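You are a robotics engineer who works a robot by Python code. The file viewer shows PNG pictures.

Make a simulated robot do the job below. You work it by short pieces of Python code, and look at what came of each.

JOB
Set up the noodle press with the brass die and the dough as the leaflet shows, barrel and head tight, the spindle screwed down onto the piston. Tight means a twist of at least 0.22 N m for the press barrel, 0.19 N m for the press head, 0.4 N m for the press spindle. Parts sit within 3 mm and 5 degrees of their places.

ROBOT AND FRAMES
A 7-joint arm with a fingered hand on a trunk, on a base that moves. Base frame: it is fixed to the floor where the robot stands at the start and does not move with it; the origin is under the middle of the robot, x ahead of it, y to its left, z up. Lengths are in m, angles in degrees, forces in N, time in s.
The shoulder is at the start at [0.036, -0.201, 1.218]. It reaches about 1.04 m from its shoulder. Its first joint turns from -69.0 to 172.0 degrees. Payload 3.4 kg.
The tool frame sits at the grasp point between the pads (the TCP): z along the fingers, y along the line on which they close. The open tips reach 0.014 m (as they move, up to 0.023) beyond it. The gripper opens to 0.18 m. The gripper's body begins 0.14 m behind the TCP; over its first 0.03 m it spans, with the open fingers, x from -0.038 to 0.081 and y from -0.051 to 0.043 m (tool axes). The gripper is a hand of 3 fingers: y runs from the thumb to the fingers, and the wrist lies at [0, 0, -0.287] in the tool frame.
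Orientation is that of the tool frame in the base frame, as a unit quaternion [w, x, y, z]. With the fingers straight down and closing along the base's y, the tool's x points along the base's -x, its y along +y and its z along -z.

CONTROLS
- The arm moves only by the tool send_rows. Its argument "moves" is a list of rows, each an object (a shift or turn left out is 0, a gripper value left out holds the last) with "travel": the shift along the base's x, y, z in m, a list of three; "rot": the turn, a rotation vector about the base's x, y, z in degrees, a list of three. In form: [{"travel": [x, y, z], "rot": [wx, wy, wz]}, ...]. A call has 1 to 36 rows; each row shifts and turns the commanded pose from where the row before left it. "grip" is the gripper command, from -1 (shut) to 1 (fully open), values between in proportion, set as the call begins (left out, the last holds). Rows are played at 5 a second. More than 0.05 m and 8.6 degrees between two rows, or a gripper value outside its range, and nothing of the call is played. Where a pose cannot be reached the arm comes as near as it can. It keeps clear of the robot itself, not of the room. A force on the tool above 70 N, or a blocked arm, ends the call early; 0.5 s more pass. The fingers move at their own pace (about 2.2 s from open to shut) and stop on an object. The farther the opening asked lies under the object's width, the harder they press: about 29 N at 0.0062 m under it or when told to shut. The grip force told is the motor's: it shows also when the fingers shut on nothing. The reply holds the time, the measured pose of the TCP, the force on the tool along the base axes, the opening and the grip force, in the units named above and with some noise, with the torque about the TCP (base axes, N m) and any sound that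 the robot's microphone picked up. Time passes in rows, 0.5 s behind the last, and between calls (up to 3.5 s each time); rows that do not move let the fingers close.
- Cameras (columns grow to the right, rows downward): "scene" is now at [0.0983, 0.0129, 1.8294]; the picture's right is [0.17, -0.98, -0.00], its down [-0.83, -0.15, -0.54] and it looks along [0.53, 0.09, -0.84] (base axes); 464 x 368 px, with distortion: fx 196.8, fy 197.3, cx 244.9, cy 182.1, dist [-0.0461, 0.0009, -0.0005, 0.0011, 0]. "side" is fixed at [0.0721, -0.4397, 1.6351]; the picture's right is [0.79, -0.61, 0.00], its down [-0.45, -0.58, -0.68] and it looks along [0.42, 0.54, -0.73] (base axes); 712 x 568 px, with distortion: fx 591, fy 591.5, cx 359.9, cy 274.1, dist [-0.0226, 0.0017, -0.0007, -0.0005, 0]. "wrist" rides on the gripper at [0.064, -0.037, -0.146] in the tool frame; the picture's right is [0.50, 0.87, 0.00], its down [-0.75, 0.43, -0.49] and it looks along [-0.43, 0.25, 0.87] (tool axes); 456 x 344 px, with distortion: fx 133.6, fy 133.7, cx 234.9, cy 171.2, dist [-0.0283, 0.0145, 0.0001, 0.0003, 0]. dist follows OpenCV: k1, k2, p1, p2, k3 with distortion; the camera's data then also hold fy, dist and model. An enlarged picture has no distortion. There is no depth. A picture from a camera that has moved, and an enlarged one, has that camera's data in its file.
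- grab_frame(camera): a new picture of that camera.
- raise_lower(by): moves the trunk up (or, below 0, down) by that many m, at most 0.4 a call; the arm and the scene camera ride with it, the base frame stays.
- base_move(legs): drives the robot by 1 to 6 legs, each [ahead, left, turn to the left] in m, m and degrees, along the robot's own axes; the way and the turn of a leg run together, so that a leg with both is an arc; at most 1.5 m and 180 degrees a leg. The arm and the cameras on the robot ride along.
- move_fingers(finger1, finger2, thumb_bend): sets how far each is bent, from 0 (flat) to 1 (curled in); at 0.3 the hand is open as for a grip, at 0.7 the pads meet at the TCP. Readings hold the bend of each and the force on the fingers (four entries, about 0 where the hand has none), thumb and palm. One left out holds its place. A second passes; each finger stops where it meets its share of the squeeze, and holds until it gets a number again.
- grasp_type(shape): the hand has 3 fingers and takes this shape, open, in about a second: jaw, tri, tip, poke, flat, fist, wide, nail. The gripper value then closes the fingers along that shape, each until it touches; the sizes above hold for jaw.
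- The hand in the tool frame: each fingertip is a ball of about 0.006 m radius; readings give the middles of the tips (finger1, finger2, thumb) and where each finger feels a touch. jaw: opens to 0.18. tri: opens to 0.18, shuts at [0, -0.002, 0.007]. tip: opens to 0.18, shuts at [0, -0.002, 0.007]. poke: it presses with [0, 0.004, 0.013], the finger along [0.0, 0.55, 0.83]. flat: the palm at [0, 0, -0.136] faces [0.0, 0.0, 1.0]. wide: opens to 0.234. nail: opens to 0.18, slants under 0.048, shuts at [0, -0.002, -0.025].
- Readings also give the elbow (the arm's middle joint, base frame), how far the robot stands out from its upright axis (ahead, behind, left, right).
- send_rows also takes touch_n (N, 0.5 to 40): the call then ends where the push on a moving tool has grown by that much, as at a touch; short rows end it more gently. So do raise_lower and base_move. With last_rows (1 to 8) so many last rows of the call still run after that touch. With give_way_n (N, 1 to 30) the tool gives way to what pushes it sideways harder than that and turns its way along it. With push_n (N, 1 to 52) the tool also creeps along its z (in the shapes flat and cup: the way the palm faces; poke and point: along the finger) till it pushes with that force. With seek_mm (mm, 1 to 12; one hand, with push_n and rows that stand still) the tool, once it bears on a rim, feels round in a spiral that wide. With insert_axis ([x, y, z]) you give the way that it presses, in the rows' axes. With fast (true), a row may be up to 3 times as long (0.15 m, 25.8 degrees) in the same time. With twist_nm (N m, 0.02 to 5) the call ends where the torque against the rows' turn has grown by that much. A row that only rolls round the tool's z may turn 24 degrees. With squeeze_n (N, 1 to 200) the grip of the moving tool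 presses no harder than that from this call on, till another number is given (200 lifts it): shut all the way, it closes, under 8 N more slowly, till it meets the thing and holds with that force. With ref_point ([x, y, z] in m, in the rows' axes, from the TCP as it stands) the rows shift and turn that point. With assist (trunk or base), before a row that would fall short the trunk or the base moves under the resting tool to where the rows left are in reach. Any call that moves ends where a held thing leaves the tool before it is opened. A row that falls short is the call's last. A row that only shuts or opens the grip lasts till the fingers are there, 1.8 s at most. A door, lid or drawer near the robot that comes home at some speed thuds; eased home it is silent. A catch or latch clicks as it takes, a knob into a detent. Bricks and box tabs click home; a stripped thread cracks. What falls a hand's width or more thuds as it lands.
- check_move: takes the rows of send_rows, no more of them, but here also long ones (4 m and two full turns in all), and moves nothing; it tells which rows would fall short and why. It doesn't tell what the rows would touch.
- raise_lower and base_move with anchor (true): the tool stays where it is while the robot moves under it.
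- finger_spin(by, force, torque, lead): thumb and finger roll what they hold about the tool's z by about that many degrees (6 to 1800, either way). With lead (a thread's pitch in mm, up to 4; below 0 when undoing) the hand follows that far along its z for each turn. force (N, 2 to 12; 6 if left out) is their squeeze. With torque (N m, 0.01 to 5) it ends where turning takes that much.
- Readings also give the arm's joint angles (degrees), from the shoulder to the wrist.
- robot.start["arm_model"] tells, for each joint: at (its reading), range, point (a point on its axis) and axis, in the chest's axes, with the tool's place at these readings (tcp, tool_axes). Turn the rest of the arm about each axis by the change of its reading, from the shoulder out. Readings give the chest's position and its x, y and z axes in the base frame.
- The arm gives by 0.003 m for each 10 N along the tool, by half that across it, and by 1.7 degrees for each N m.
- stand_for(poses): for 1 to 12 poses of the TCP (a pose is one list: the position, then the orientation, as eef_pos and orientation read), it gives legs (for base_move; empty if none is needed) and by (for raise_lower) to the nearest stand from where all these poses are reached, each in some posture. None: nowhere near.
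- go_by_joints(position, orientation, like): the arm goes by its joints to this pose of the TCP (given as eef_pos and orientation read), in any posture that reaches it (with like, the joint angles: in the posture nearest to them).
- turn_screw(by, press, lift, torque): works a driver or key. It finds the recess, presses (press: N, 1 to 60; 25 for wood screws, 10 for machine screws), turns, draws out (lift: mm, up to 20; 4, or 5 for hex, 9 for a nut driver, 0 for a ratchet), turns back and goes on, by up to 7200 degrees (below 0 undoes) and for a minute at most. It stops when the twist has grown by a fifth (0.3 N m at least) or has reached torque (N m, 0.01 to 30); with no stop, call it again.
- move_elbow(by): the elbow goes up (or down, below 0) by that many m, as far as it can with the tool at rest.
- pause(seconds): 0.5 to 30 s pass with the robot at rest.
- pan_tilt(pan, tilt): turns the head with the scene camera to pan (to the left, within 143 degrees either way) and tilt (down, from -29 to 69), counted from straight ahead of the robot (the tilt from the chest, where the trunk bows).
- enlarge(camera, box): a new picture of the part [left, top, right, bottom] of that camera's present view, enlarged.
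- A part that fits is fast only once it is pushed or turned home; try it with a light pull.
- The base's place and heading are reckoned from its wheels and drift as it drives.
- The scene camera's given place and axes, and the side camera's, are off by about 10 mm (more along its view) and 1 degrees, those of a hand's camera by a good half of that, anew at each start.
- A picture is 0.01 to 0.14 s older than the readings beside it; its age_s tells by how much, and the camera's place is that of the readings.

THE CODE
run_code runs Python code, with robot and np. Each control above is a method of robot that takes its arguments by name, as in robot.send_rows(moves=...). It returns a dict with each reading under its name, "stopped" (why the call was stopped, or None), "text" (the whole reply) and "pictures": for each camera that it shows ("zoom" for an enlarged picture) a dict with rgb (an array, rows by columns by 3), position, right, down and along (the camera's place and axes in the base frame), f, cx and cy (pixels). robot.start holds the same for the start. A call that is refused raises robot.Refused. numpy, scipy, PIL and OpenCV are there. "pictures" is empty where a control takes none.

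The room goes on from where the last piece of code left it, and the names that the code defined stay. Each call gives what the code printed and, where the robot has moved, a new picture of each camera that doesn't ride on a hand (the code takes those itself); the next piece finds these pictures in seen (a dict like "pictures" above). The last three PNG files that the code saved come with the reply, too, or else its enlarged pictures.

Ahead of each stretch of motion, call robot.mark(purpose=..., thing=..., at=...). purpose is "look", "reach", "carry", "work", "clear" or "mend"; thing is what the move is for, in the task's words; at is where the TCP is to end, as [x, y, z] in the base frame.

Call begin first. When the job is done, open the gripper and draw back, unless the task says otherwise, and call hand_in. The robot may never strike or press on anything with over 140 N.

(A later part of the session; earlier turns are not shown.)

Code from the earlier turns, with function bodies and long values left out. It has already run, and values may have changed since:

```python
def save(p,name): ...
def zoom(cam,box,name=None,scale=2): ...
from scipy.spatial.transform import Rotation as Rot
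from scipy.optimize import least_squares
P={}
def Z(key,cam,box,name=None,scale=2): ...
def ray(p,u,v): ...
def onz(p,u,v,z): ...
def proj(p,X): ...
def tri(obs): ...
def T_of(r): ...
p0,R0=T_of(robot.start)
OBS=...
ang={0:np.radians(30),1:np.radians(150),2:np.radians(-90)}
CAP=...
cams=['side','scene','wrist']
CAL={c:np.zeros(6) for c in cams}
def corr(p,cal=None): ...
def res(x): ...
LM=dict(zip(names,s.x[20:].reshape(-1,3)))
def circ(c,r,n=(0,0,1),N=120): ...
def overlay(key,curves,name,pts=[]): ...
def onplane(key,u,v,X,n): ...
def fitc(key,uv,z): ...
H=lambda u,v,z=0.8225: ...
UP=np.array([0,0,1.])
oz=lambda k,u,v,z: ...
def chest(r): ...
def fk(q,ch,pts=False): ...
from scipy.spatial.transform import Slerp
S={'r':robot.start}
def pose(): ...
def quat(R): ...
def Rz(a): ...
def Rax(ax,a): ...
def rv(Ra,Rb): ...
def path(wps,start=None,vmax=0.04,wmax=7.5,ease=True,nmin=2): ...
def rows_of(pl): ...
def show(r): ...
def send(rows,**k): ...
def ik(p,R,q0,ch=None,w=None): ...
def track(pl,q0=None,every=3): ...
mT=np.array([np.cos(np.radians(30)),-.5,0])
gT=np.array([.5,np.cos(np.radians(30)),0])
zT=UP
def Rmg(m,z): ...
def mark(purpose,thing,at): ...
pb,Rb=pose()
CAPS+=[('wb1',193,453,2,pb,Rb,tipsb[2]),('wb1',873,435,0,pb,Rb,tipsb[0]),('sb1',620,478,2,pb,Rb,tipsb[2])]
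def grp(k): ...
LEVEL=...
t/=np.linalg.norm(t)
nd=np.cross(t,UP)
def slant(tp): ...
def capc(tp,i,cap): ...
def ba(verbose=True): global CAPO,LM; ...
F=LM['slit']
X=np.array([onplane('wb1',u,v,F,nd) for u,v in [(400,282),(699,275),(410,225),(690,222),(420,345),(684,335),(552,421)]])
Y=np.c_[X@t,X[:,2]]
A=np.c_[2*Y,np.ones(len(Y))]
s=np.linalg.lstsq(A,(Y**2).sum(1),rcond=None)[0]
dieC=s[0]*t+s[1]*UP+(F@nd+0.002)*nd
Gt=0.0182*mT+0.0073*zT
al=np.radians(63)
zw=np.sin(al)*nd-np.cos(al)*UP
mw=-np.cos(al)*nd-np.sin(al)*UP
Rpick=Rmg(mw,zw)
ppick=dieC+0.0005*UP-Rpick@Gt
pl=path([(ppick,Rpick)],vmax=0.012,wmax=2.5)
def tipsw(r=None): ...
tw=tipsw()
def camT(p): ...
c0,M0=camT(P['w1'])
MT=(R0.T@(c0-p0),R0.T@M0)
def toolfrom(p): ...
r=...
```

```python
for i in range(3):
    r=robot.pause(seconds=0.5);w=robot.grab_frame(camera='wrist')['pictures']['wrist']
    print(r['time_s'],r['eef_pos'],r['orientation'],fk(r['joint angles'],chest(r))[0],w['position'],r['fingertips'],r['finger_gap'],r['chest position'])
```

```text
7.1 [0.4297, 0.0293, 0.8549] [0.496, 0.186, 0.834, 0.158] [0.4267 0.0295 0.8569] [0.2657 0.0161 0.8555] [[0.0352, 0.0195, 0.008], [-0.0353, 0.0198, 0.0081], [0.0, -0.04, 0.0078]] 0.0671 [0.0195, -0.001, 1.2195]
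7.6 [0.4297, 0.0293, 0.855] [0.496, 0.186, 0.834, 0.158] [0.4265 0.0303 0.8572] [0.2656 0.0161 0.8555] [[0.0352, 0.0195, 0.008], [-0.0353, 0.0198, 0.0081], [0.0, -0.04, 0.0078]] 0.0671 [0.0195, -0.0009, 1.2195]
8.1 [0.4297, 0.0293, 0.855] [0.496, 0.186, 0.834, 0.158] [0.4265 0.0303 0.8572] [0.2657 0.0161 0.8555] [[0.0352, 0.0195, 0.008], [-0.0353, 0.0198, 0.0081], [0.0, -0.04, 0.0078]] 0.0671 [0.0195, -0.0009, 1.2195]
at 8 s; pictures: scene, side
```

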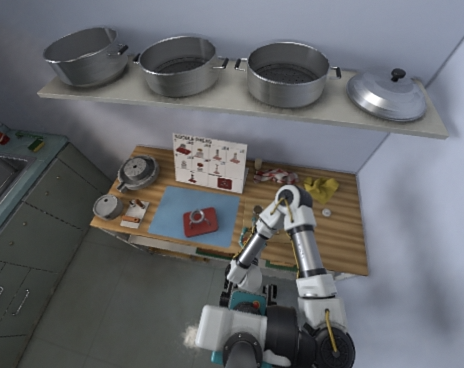

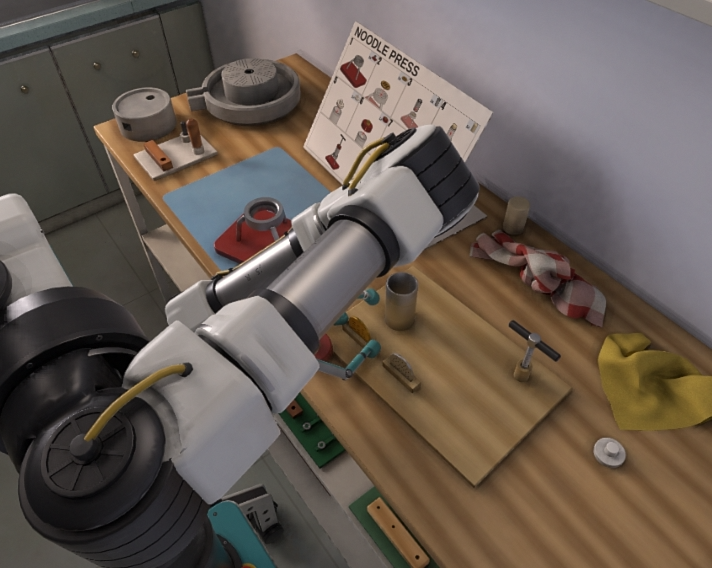

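```python
tl=np.radians(29.5)
alongT=-np.sin(tl)*mT+np.cos(tl)*zT
MT=(0.0739*mT-0.146*zT,np.stack([gT,np.cross(alongT,gT),alongT],1))
for k,(pp,RR) in {'w1':(p0,R0),'wb1':(pb,Rb),'wc1':pose()}.items():
    a,b=toolfrom(P[k]);print(k,a,(a-pp)*1000,rv(RR,b))
def tipnom(rho,i,z=0.0075): return np.array([rho*np.cos(ang[i]),rho*np.sin(ang[i]),z])
Ta,Tb,Tc=toolfrom(P['w1']),toolfrom(P['wb1']),toolfrom(P['wc1'])
CAPS=[(k,u,v,i,*Ta,tipnom(.096,i)) for k,u,v,i in CAP]
CAPS+=[('wb1',193,453,2,*Tb,tipnom(.0442,2)),('wb1',873,435,0,*Tb,tipnom(.0442,0)),('sb1',620,478,2,*Tb,tipnom(.0442,2)),('sc_1',708,573,2,*Tc,tipnom(.0403,2))]
OBS['hR']+=[('wc1',180,434)];OBS['hRb']+=[('wc1',178,308)];OBS['slit']+=[('wc1',516,658),('sc_1',514,276)];OBS['hL']+=[('sc_1',303,263)]
OBS['h2L']+=[('sc_1',831,740)]
ba(['hR','hL','hRb','slit','ring','head','barrel','bFL','cloth','piston','dough','spindle'])
F=LM['slit']
X=np.array([onplane('wc1',u,v,F,nd) for u,v in [(284,558),(741,552),(308,452),(720,450),(516,788),(350,716),(680,712)]])
Y=np.c_[X@t,X[:,2]];A=np.c_[2*Y,np.ones(len(Y))];s=np.linalg.lstsq(A,(Y**2).sum(1),rcond=None)[0];print(s[:2],2*np.sqrt(s[2]+s[0]**2+s[1]**2))
dieC=s[0]*t+s[1]*UP+(F@nd+0.002)*nd;print('die',dieC)
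for rho in [.0403,.0364]:
    tw=np.array([Tc[0]+Tc[1]@tipnom(rho,i) for i in range(3)]);print(rho,(tw-dieC)@np.stack([nd,t,UP],1))
tw=np.array([Tc[0]+Tc[1]@tipnom(.0403,i) for i in range(3)])
def ballc(X,key,r=0.006): return circ(X,r,X-corr(P[key])['position'],60)
overlay('wc1',[circ(dieC-0.002*nd,0.0256,nd),ballc(tw[0],'wc1'),ballc(tw[2],'wc1')],'a.png',list(tw))
overlay('sc_1',[circ(dieC-0.002*nd,0.0256,nd),ballc(tw[0],'sc_1'),ballc(tw[2],'sc_1')],'b.png',list(tw))
```

```text
w1 [0.2595 0.2541 1.1066] [-0.5547  1.8464 -2.2794] [0.0977 0.0135 0.0426]
wb1 [0.4048 0.0269 0.9004] [ 0.5234  2.5122 -1.9318] [ 0.1115  0.1083 -0.045 ]
wc1 [0.4289 0.0297 0.8546] [-0.9429  0.5234 -0.7164] [-0.     -0.021  -0.1931]
side [-0.0027  0.0073  0.0004] [-0.7085 -0.2098 -0.2486] sd [0.0026 0.0025 0.0015]
scene [0.0042 0.0036 0.0018] [-0.9378 -0.3197  0.3981] sd [0.0019 0.0031 0.0014]
wrist [ 0.0016  0.0041 -0.0031] [-0.1334  0.329   0.4095] sd [0.0007 0.0009 0.0006]
cap [ 0.0054 -0.0091] rms 0.7444512488850498
bFL [0.6106 0.1027 0.808 ] [0.0013 0.0008 0.0009] [0.6 1.4 1.2 2.2]
spindle [ 0.5896 -0.1891  0.9143] [0.0011 0.0009 0.0009] [1.2 2.7]
piston [ 0.5972 -0.3594  0.8205] [0.0009 0.0011 0.0008] [0.2 1.5 0.4]
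barrel [0.5085 0.0201 0.9035] [0.0008 0.0006 0.0007] [0.6 1.2 0.5]
head [0.3501 0.0568 0.8312] [0.0009 0.0007 0.001 ] [1.  1.2 1.9]
ring [0.4247 0.32   0.8963] [0.0016 0.0011 0.0029] [0.4 0.4]
hR [ 0.4208 -0.0064  0.8226] [0.0007 0.0007 0.0006] [1.1 3.5 3.5 5.4 7.9]
hL [0.4154 0.0622 0.8225] [0.0008 0.0006 0.0007] [1.8 1.2 2.2 1.8]
cloth [ 0.6444 -0.3456  0.8014] [0.001  0.0012 0.0008] [1.1 1.  1.5 0.4]
dough [0.8458 0.063  0.868 ] [0.0025 0.0016 0.0025] [0.3 0.6]
hRb [ 0.4209 -0.0066  0.8096] [0.0008 0.0007 0.0007] [5.5 0.5 0.3 6.1]
slit [0.4252 0.0294 0.8462] [0.0007 0.0007 0.0007] [2.4 1.1 6.6 0.3]
[ 0.  -0.1 -0.3 -0.5  0.9  0.8  0.2 -0.8  0.3  0.5 -0.8  0.9  1.9  1.8  1.   0.6  1.1 -1.9  1.9  0.1  0.6 -0.2  1.7  0.8]
[-0.0059  0.8347] 0.0513716836336953
die [0.4272 0.0287 0.8347]
0.0403 [[-0.001   0.0358 -0.0014]
 [ 0.0268  0.0009  0.0523]
 [-0.0007 -0.034  -0.0015]]
0.0364 [[-0.0001  0.0324  0.0003]
 [ 0.025   0.0009  0.0488]
 [ 0.0001 -0.0306  0.0002]]
at 8 s; pictures: a.png, b.png
```

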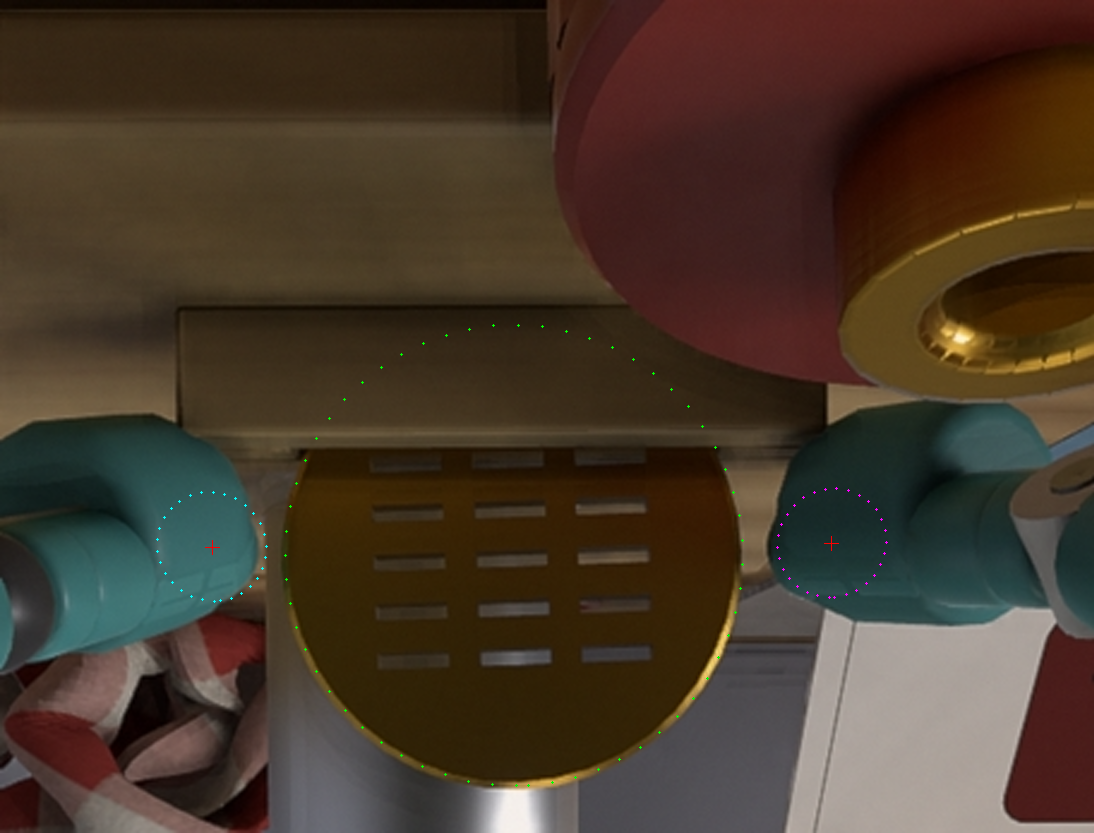

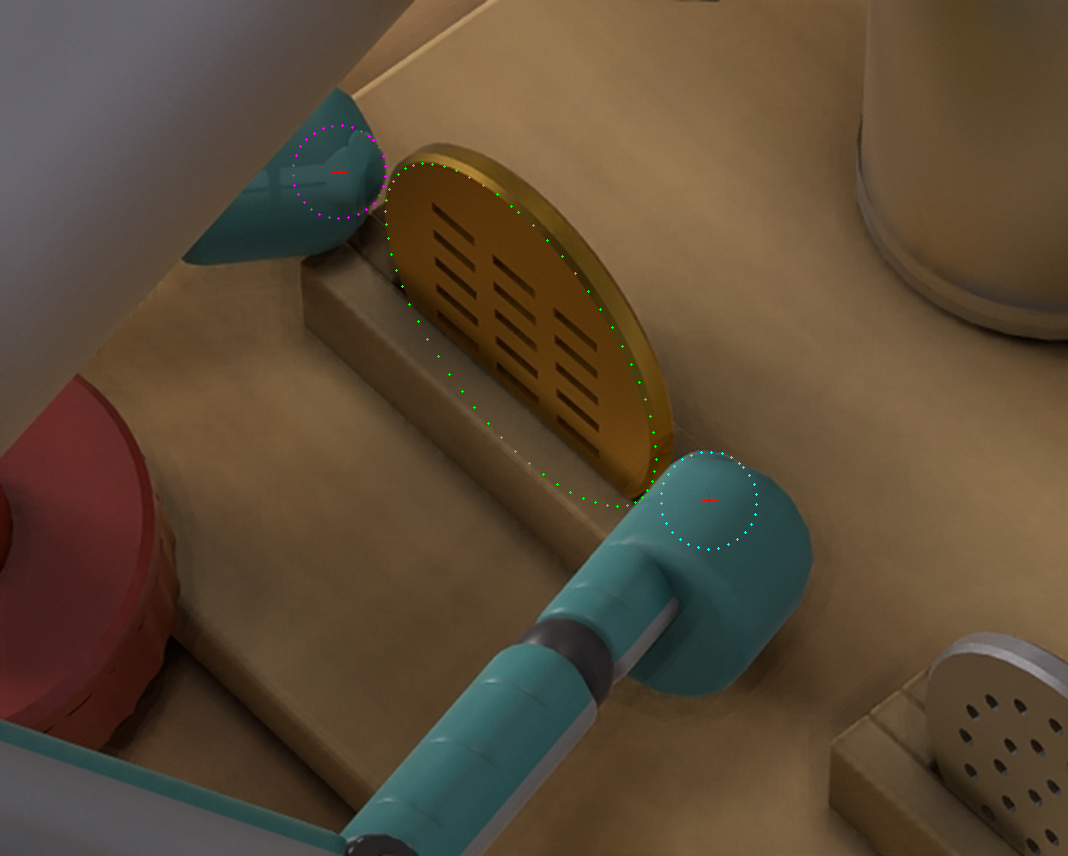

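```python
mark('reach','brass die',Tc[0])
r=send([{}],grip=0.055/0.09-1,squeeze_n=14)
print(r['text'])
Z('wd1','wrist',[185,95,285,170],'a.png',2.4)
Z('sd_1','side',[325,285,405,370],'b.png',1.5)
```

```text
t 9.3 stop: None | p [0.4298 0.0293 0.8549] z [ 0.885  0.076 -0.46 ] yaw -10.0 | F [-0.3, -2.0, -0.6] T [-0.03, 0.01, -0.02] | gap 0.0507 2.8 ff [7.1, 0.1, 0.1, 0.0, 7.4, 0.1] | q [99.6, -12.1, -132.6, 131.1, -149.9, 108.3, -89.2]
time_s: 9.3
eef_pos: [0.4298, 0.0293, 0.8549]
orientation: [0.496, 0.186, 0.834, 0.156]
ft_force: [-0.3, -2.0, -0.6]
mean force: [-0.18, -0.01, 0.07]
wrist_torque: [-0.03, 0.01, -0.02]
finger_gap: 0.0507
gripper_force: 2.8
shape: jaw
bend: [0.58, 0.64, 0.58]
finger forces: [7.1, 0.1, 0.1, 0.0, 7.4, 0.1]
fingertips: [[0.0286, 0.0178, 0.0068], [-0.0185, 0.0104, 0.0059], [-0.0006, -0.034, 0.0075]]
touch: [[0.0277, 0.0139, 0.0081], -, [0.0021, -0.0302, 0.0076]]
joint angles: [99.6, -12.1, -132.6, 131.1, -149.9, 108.3, -89.2]
elbow: [0.4054, -0.0967, 1.241]
joints allow a turn about the tool's z of: [280.0, -90.0]
trunk travel left (down, up): [-0.325, 0.217]
robot x, y, heading: [-0.0, 0.0002, 0.0]
stands out: [0.492, 0.255, 0.237, 0.273]
chest position: [0.0196, -0.001, 1.2195]
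chest axes: [[0.9985, 0.0001, -0.0545], [0.0, 1.0, 0.0014], [0.0545, -0.0014, 0.9985]]
head pan, tilt: [10.0, 57.1]
at 9 s; pictures: scene, side, a.png, b.png
```

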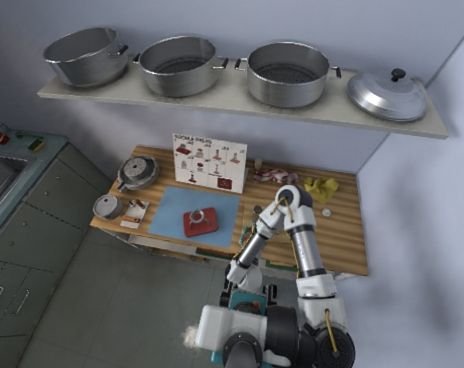

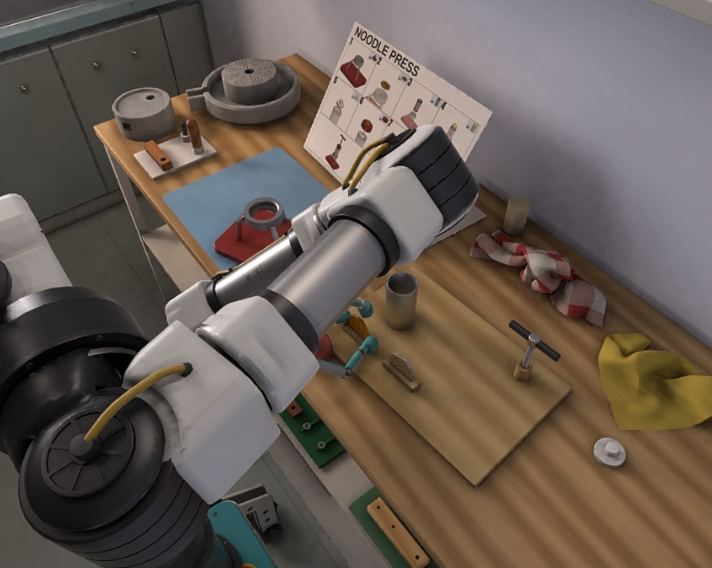

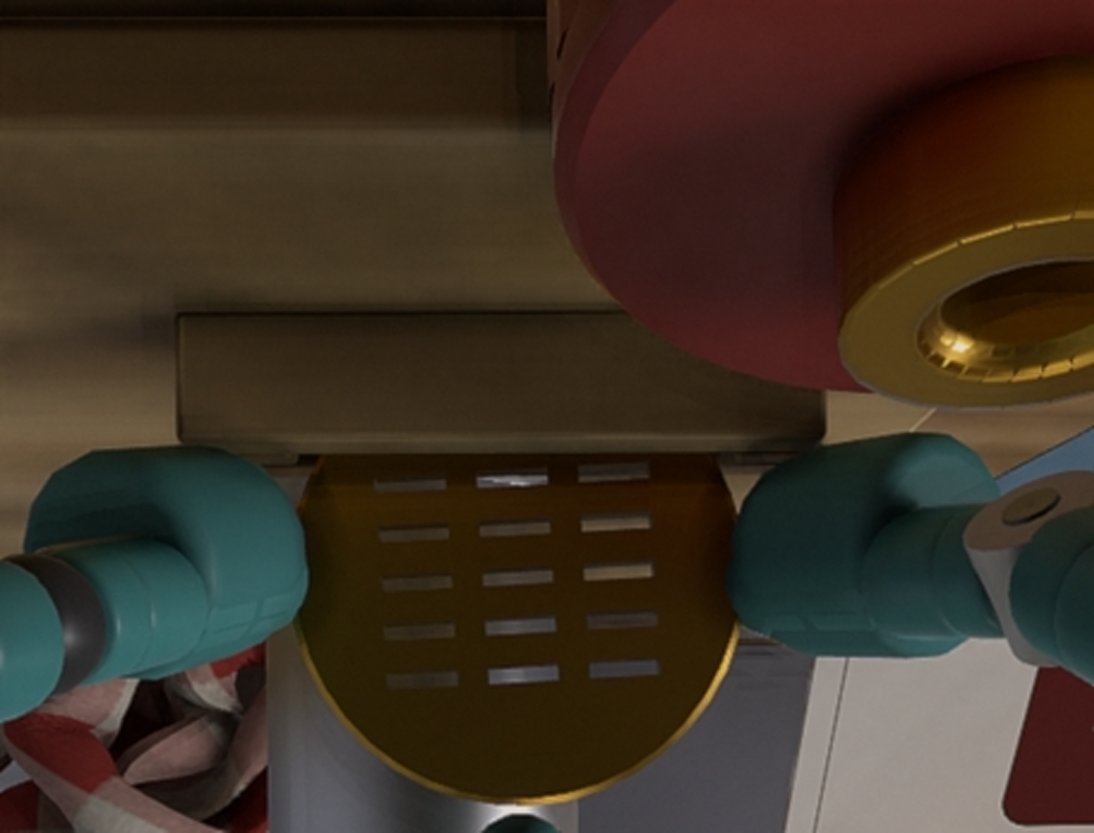

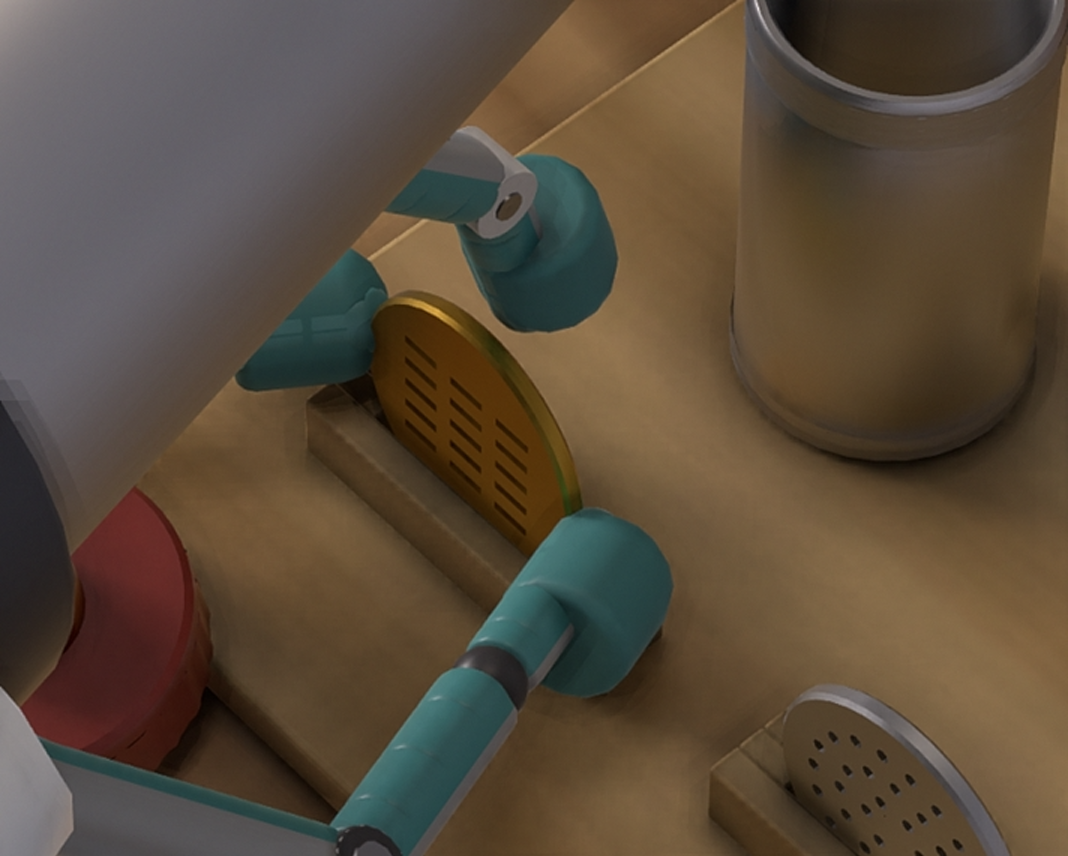

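```python
mark('reach','brass die',Tc[0])
r=show(robot.move_fingers(finger2=0.53))
print(r['bend'],r['fingertips'],r.get('touch'))
Z('wd2','wrist',[185,95,285,190],'a.png',2.4)
```

```text
t 10.3 stop: None | p [0.4301 0.0292 0.855 ] z [ 0.884  0.078 -0.461] yaw -10.0 | F [0.4, -0.8, -1.0] T [0.01, -0.01, -0.01] | gap 0.0453 4.3 ff [3.6, 0.1, 0.0, 0.0, 4.3, 0.0] | q [99.6, -12.1, -132.5, 131.0, -149.9, 108.2, -89.3]
[0.57, 0.53, 0.57] [[0.0304, 0.0181, 0.0075], [-0.0378, 0.0214, 0.0074], [0.0005, -0.0349, 0.0066]] [[0.0278, 0.0142, 0.0072], None, [0.0015, -0.0312, 0.0071]]
at 10 s; pictures: scene, side, a.png
```

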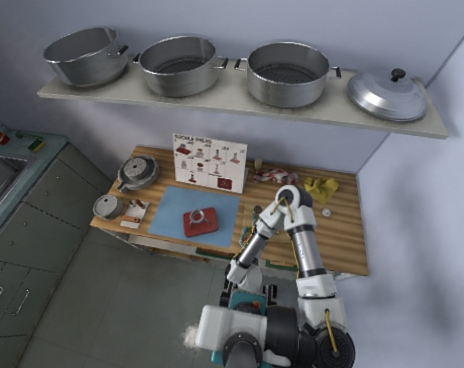

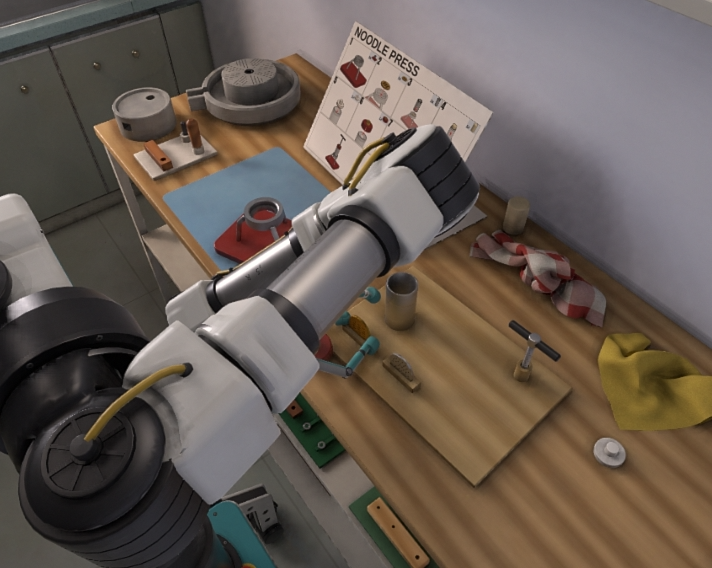

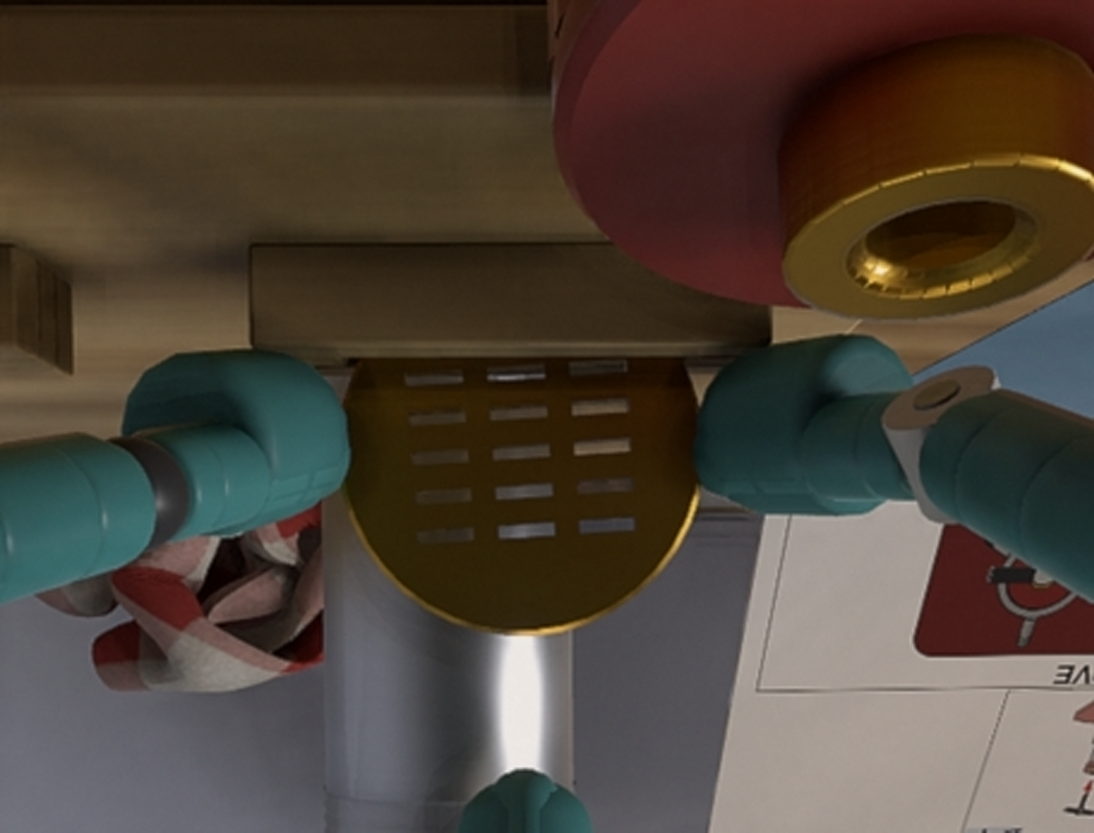

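```python
r=show(robot.move_fingers(finger1=0.61,thumb_bend=0.61))
print(r['bend'],r['fingertips'],r.get('touch'))
def here():
    w=dict(robot.grab_frame(camera='wrist')['pictures']['wrist']);return toolfrom(w)
ff=r['finger forces']
if min(ff[0],ff[4])>3:
    h=here();print(h[0])
    mark('carry','brass die',[0.43,0.32,0.93])
    pl=path([(h[0]+0.04*UP,h[1])],start=h,vmax=0.01)
    r=send(rows_of(pl));print(r['bend'],r['fingertips'],r.get('touch'))
Z('we1','wrist',[185,95,285,190],'a.png',2.4)
Z('se_1','side',[315,270,405,370],'b.png',1.5)
```

```text
t 11.2 stop: None | p [0.43   0.0287 0.8552] z [ 0.885  0.076 -0.46 ] yaw -10.0 | F [-0.2, -2.0, -0.5] T [-0.04, 0.02, 0.01] | gap 0.0443 8.2 ff [7.1, 0.0, 0.0, 0.0, 9.2, 0.0] | q [99.6, -12.1, -132.5, 131.0, -149.8, 108.3, -89.3]
[0.57, 0.53, 0.59] [[0.0295, 0.0183, 0.0085], [-0.0378, 0.0214, 0.0074], [-0.0005, -0.0336, 0.0098]] [[0.028, 0.015, 0.0091], None, [0.0018, -0.0301, 0.0076]]
[0.4291 0.0293 0.8545]
t 13.0 stop: None | p [0.4296 0.0285 0.8954] z [ 0.885  0.077 -0.459] yaw -9.9 | F [0.0, 0.8, -0.5] T [0.01, 0.02, 0.0] | gap 0.0442 8.0 ff [8.3, 0.1, 0.1, 0.1, 8.1, 0.0] | q [104.9, -10.4, -127.7, 134.8, -145.5, 107.9, -90.5]
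[0.57, 0.53, 0.6] [[0.0308, 0.0185, 0.009], [-0.0378, 0.0214, 0.0074], [-0.0006, -0.0323, 0.0075]] [[0.029, 0.0151, 0.0088], None, [0.002, -0.0277, 0.0072]]
at 13 s; pictures: scene, side, a.png, b.png
```

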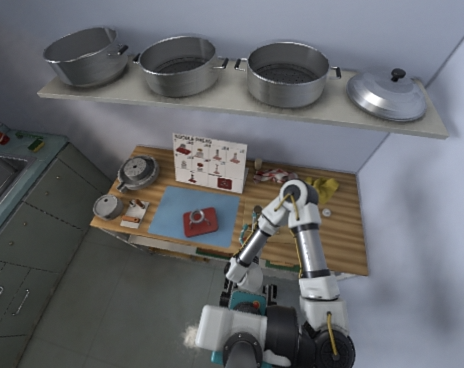

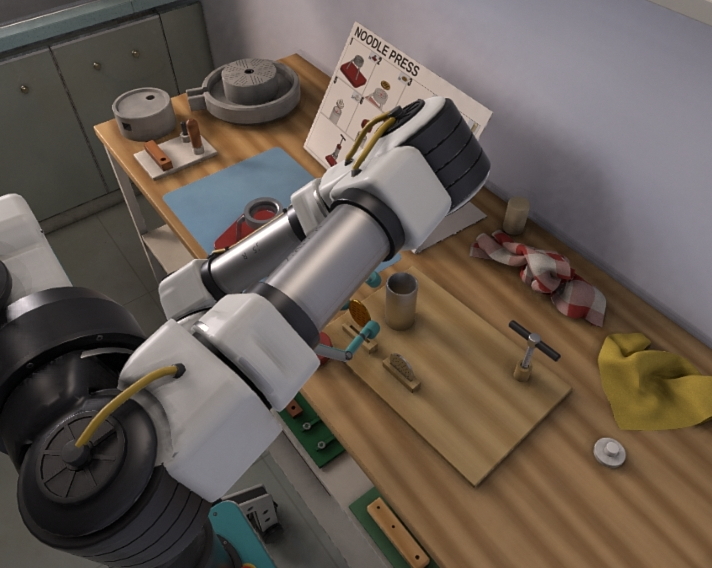

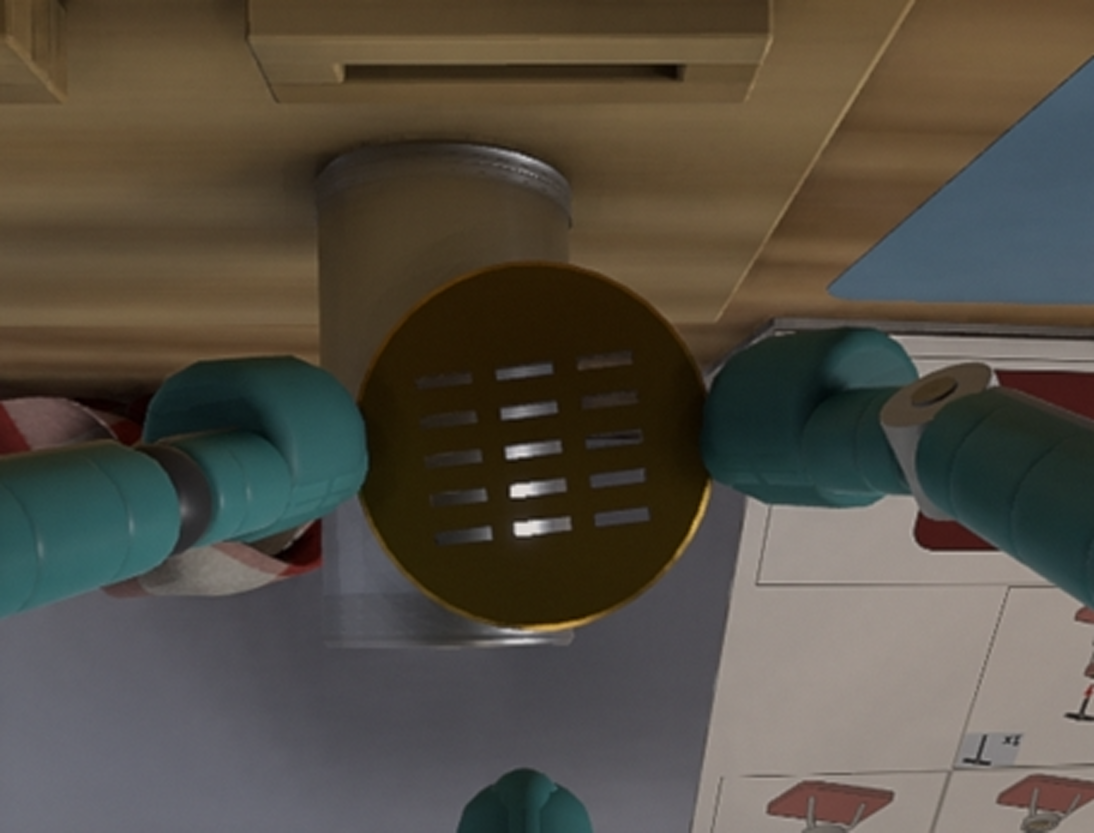

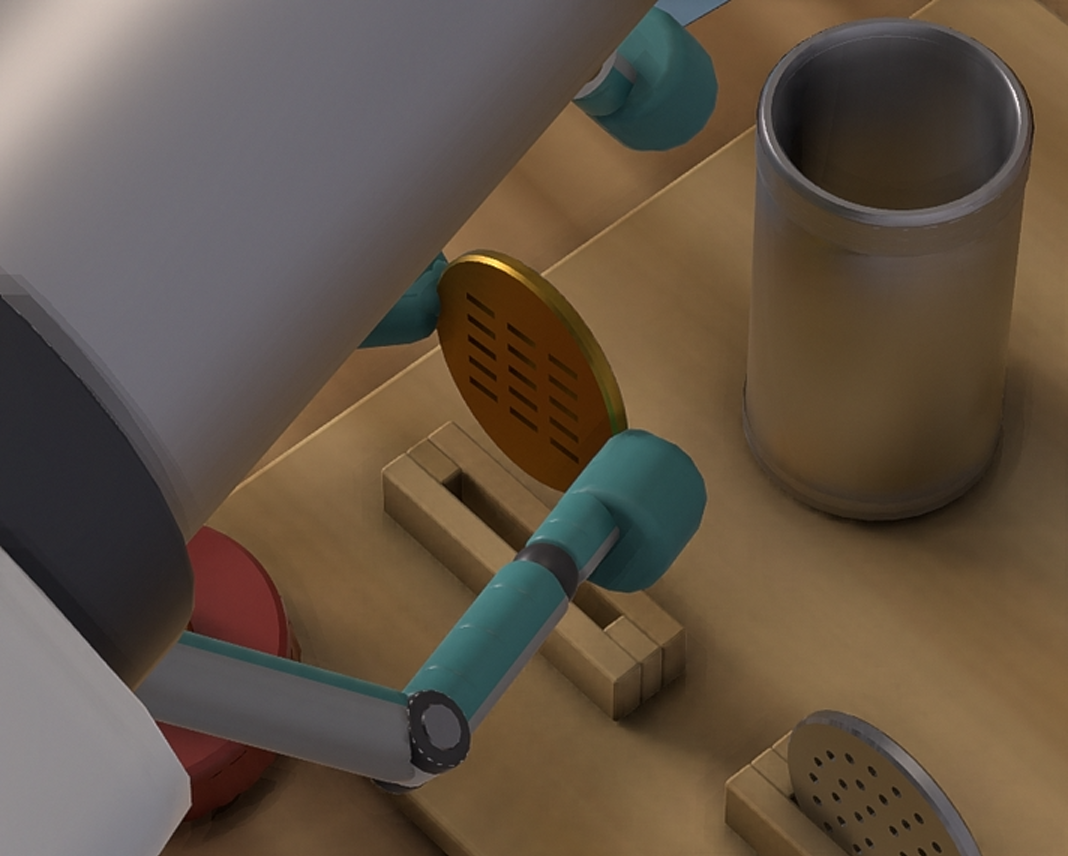

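```python
h=here()
Gt=0.0175*mT+0.0078*zT+0.002*gT
dnow=h[0]+h[1]@Gt
ringC=np.array([0.4247,0.3198,0.897])
Rplace=Rz(-55)@Rax(np.cross(UP,nd),90)@h[1]
sl=Slerp([0,1],Rot.from_matrix([h[1],Rplace]))
def at(X,R,G): return (np.array(X)-R@G,R)
wps=[at([0.425,0.09,0.965],sl(0.25).as_matrix(),Gt),at([0.425,0.23,0.985],sl(0.7).as_matrix(),Gt),at(ringC+0.035*UP,Rplace,Gt)]
pl=path(wps,start=h,vmax=0.03,wmax=6)
print(len(pl));track(pl,every=4)
c=robot.check_move(moves=rows_of(pl))['text'];print(c)
if 'every row is in reach' in c:
    mark('carry','brass die',at(ringC+0.008*UP,Rplace,Gt)[0])
    r=send(rows_of(pl));print(r['bend'],r['fingertips'],r.get('touch'))
    Z('wf1','wrist',[175,75,295,185],'a.png',2.4)
    Z('sf_1','side',[215,160,315,250],'b.png',1.5)
    Z('cf_1','scene',[178,195,228,240],'c.png',2)
```

```text
21
0 [ 105.  -10. -128.  134. -146.  107.  -91.] elbow [ 0.41 -0.11  1.28] wrist [0.17 0.01 1.03]  
4 [ 114.    2. -107.  130. -123.   93. -102.] elbow [ 0.4  -0.19  1.35] wrist [0.22 0.06 1.16]  
8 [ 111.    6.  -97.  114. -105.   85. -112.] elbow [ 0.4  -0.21  1.33] wrist [0.29 0.11 1.24]  
12 [ 104.    4.  -92.   95.  -91.   82. -118.] elbow [ 0.42 -0.19  1.29] wrist [0.38 0.16 1.27]  
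16 [  95.   -1.  -88.   77.  -81.   80. -121.] elbow [ 0.42 -0.17  1.23] wrist [0.46 0.19 1.26]  
20 [  85.   -4.  -87.   64.  -75.   77. -124.] elbow [ 0.41 -0.14  1.17] wrist [0.52 0.2  1.19]  
every row is in reach
fingertips at the last pose, as now bent (base frame): [[0.448, 0.338, 0.932], [0.459, 0.275, 0.905], [0.404, 0.298, 0.932]]
t 17.5 stop: None | p [0.4341 0.3015 0.9324] z [-0.294  0.349 -0.89 ] yaw -77.3 | F [0.1, -0.3, -1.2] T [-0.03, -0.02, 0.02] | gap 0.044 8.6 ff [8.3, 0.1, 0.1, 0.0, 8.4, 0.0] | q [86.0, -4.4, -88.4, 64.6, -73.3, 76.2, -123.9]
[0.57, 0.53, 0.6] [[0.0302, 0.0183, 0.0086], [-0.0378, 0.0214, 0.0074], [-0.0006, -0.0323, 0.0075]] [[0.0295, 0.015, 0.0089], None, [0.0025, -0.0277, 0.0084]]
at 18 s; pictures: scene, side, a.png, b.png, c.png
```

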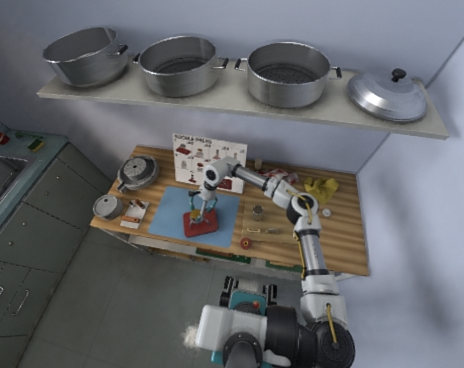

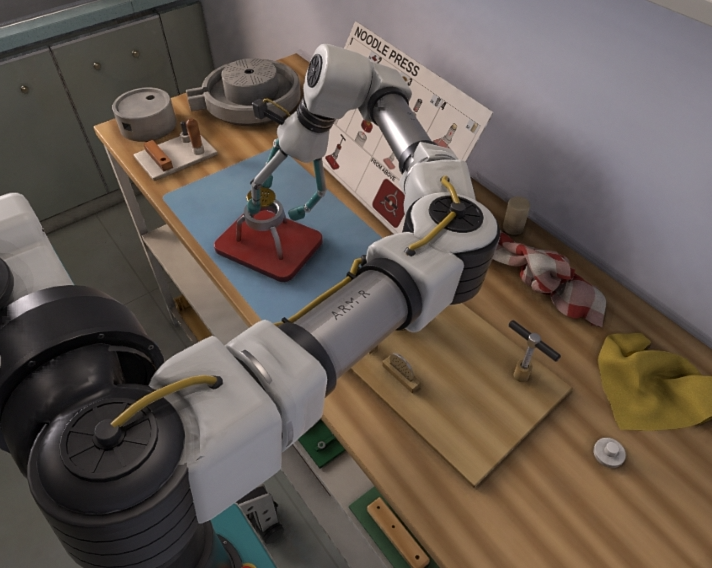

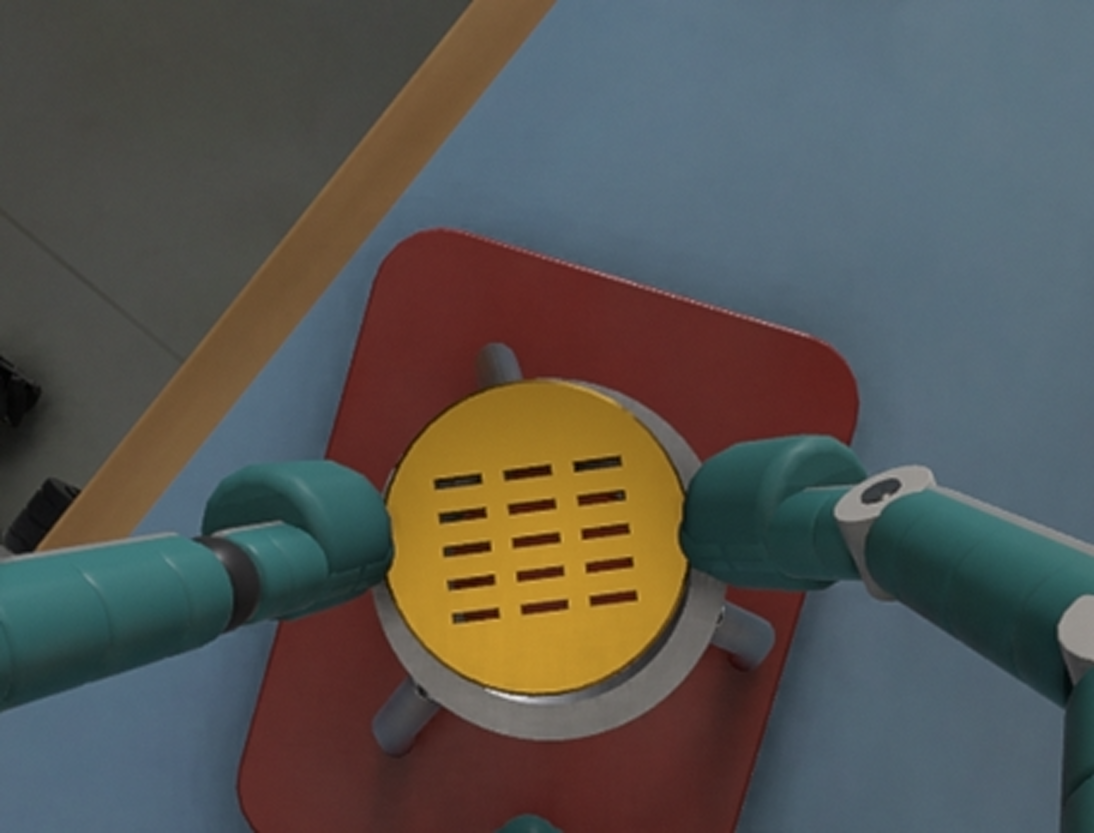

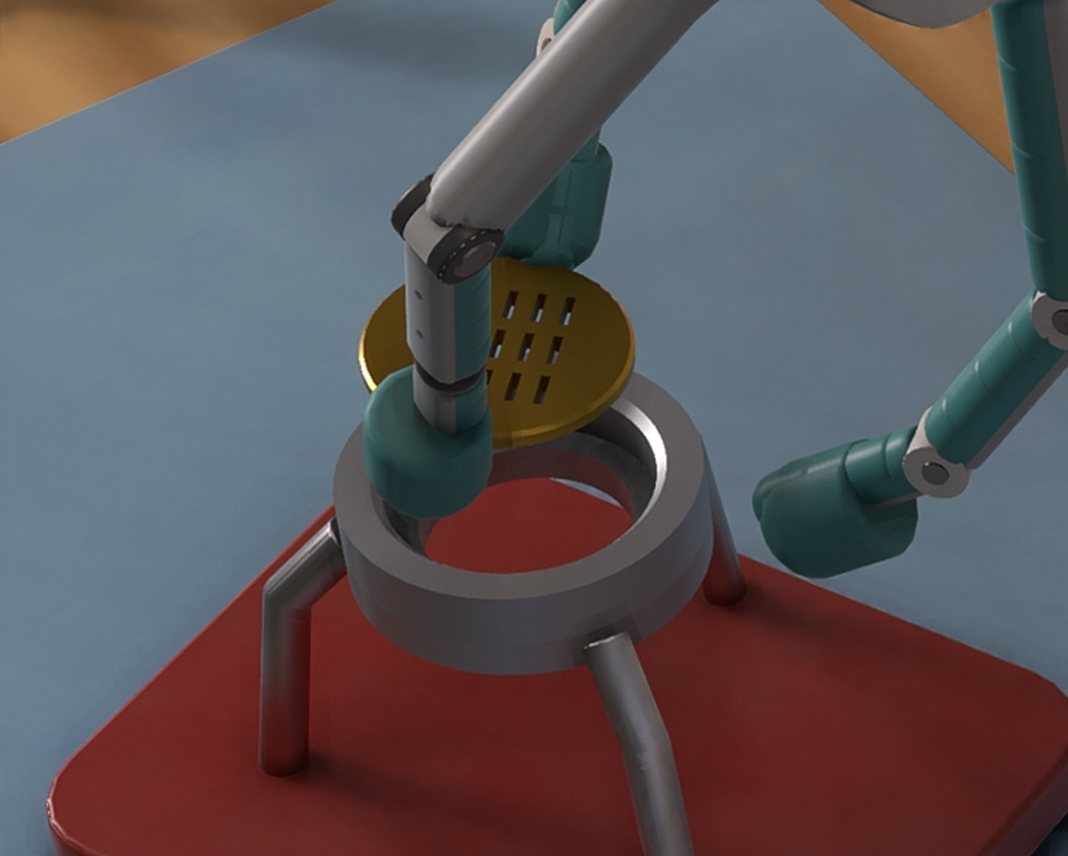

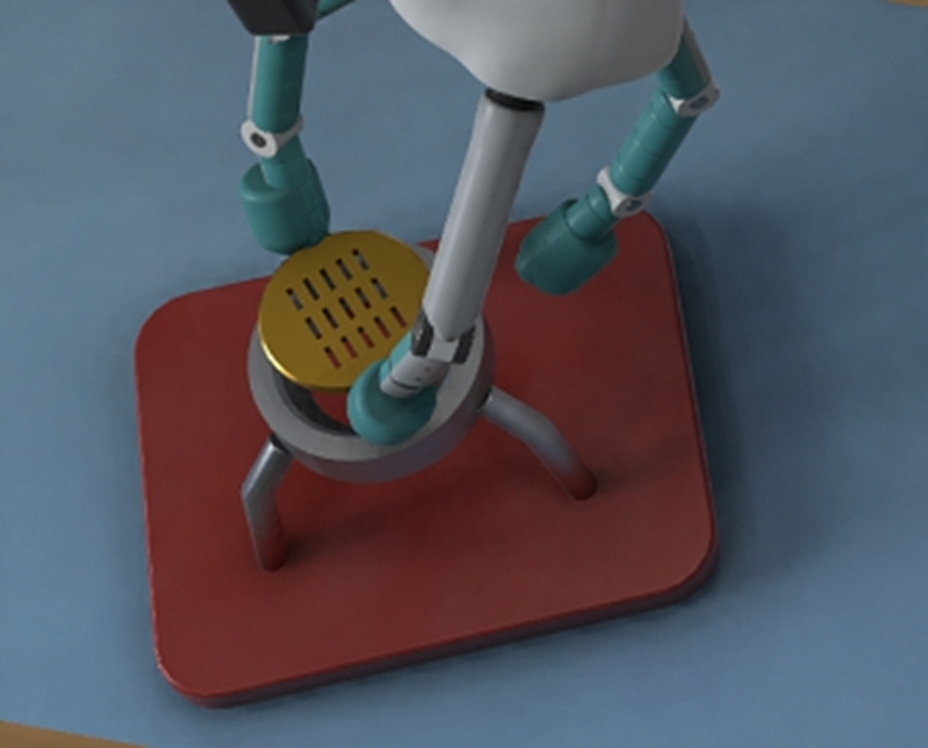

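```python
from scipy.ndimage import map_coordinates, gaussian_filter
def snap(key,c,r,n=(0,0,1),w=8,N=90,thr=3.0,sig=1.2):
    q=corr(P[key]);im=gaussian_filter(q['rgb'].astype(float),(sig,sig,0))
    uv=proj(q,circ(c,r,n,N+1))[:-1];tg=np.roll(uv,-1,0)-np.roll(uv,1,0);tg/=np.linalg.norm(tg,axis=1)[:,None];nr=np.c_[-tg[:,1],tg[:,0]]
    s=np.arange(-w,w+.01,.25);out=[]
    for a,b in zip(uv,nr):
        if not(w<a[0]<im.shape[1]-w and w<a[1]<im.shape[0]-w): continue
        pts=a+np.outer(s,b)
        pr=np.stack([map_coordinates(im[...,ch],[pts[:,1],pts[:,0]],order=3,prefilter=False) for ch in range(3)],1)
        g=np.linalg.norm(np.gradient(pr,.25,axis=0),axis=1);i=g.argmax()
        if 0<i<len(s)-1 and g[i]>thr: out.append(pts[i])
    return np.array(out)
def fitcirc(obs,c,r,fixz=False,fixr=False):
    def f(x):
        z=c[2] if fixz else x[2];rr=r if fixr else x[3];o=[]
        for k,uv in obs.items():
            q=corr(P[k]);M=np.stack([q['right'],q['down'],q['along']],1)
            d=np.c_[(uv[:,0]-q['cx'])/q['f'],(uv[:,1]-q['cy'])/q['f'],np.ones(len(uv))]@M.T
            X=q['position']+d*((z-q['position'][2])/d[:,2])[:,None]
            o+=list((np.linalg.norm(X[:,:2]-x[:2],axis=1)-rr)*1000)
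        return np.r_[o,(x[2]-c[2])*1e-3,(x[3]-r)*1e-3]
    s=least_squares(f,np.r_[c,r],loss='cauchy',f_scale=0.15,x_scale=1e-3)
    return np.r_[s.x[:2],c[2] if fixz else s.x[2]],(r if fixr else s.x[3]),float(np.median(np.abs(s.fun)))
def autocirc(keys,c,r,ws=(10,4),**k):
    c=np.array(c,float)
    for w in ws:
        obs={key:snap(key,c,r,w=w) for key in keys};obs={a:b for a,b in obs.items() if len(b)}
        c,r,e=fitcirc(obs,c,r,**k)
    return c,r,e
man={'wf1':np.array([(374,590),(400,665),(470,725),(550,740),(640,717),(700,665),(726,600),(680,440),(620,398)]),
'sf_1':np.array([(333,490),(345,445),(360,545),(420,585),(500,600),(600,585),(680,540),(710,475),(690,420),(640,377)])}
c,r_,e=fitcirc(man,ringC,0.036);print(c,r_,e)
c,r_,e=autocirc(['wf1','sf_1','cf_1','w1','ring_c'],c,r_);print('ring',c,r_,e)
for k in ['wf1','sf_1','cf_1','w1','ring_c']: print(k,autocirc([k],c,r_,fixz=True))
ringC=c;ringR=r_
sl_obs=[('wf1',i,j,u,v) for (i,j,u,v) in [(-1,-2,458,481),(0,-2,528,472),(1,-2,598,463),(-1,0,467,549),(0,0,536,540),(1,0,605,530),(-1,2,475,616),(0,2,544,607),(1,2,613,598)]]
sl_obs+=[('sf_1',*a) for a in [(1,2,569,311),(0,2,554,350),(-1,2,541,390),(1,0,510,304),(0,0,497,344),(1,1,540,308),(0,1,526,347),(-1,1,513,386)]]
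sl_obs+=[('cf_1',*a) for a in [(1,-2,294,298),(1,0,328,278),(1,2,361,259),(0,-2,313,327),(0,0,347,307),(0,2,380,288),(-1,-2,332,357),(-1,0,366,337),(-1,2,399,318)]]
def f(x):
    R=Rot.from_rotvec(x[3:6]).as_matrix();o=[]
    for k,i,j,u,v in sl_obs:
        d=np.zeros(2) if k!='cf_1' else x[8:10]
        o+=list(proj(corr(P[k]),x[:3]+R@np.array([i*x[6],-j*x[7],0]))[0]+d-[u,v])
    return np.array(o)
s=least_squares(f,np.r_[ringC+0.037*UP,0,0,0.7,0.0117,0.0055,0,0]);Rd=Rot.from_rotvec(s.x[3:6]).as_matrix();print(s.x,Rd[:,2],np.abs(s.fun).max())
dtop=s.x[:3];dn=Rd[:,2]
overlay('wf1',[circ(ringC,ringR),circ(dtop,0.025,dn)],'a.png');overlay('sf_1',[circ(ringC,ringR),circ(dtop,0.025,dn)],'b.png')
h=here();print(h[0]+h[1]@Gt)
```

```text
[0.4253 0.3209 0.8963] 0.0355848134913568 0.10897191287951441
ring [0.4254 0.3207 0.8964] 0.035979542223987415 0.09829593768834188
wf1 (array([0.4242, 0.3214, 0.8964]), np.float64(0.03571705569641196), 0.0431872080408173)
sf_1 (array([0.4253, 0.3206, 0.8964]), np.float64(0.035936200187238754), 0.05431819991510642)
cf_1 (array([0.4254, 0.3206, 0.8964]), np.float64(0.03602070074607828), 0.010170914206984738)
w1 (array([0.4258, 0.3208, 0.8964]), np.float64(0.03596337849035957), 0.007462092252847469)
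ring_c (array([0.4254, 0.3207, 0.8964]), np.float64(0.03594809709900126), 0.053024036038299555)
[ 0.4235  0.3189  0.9315  0.0793  0.0354  0.8085  0.0115  0.0057  3.2785 -1.8719] [ 0.0619 -0.0573  0.9964] 5.673863986708284
[0.4237 0.3199 0.9304]
at 18 s; pictures: a.png, b.png
```

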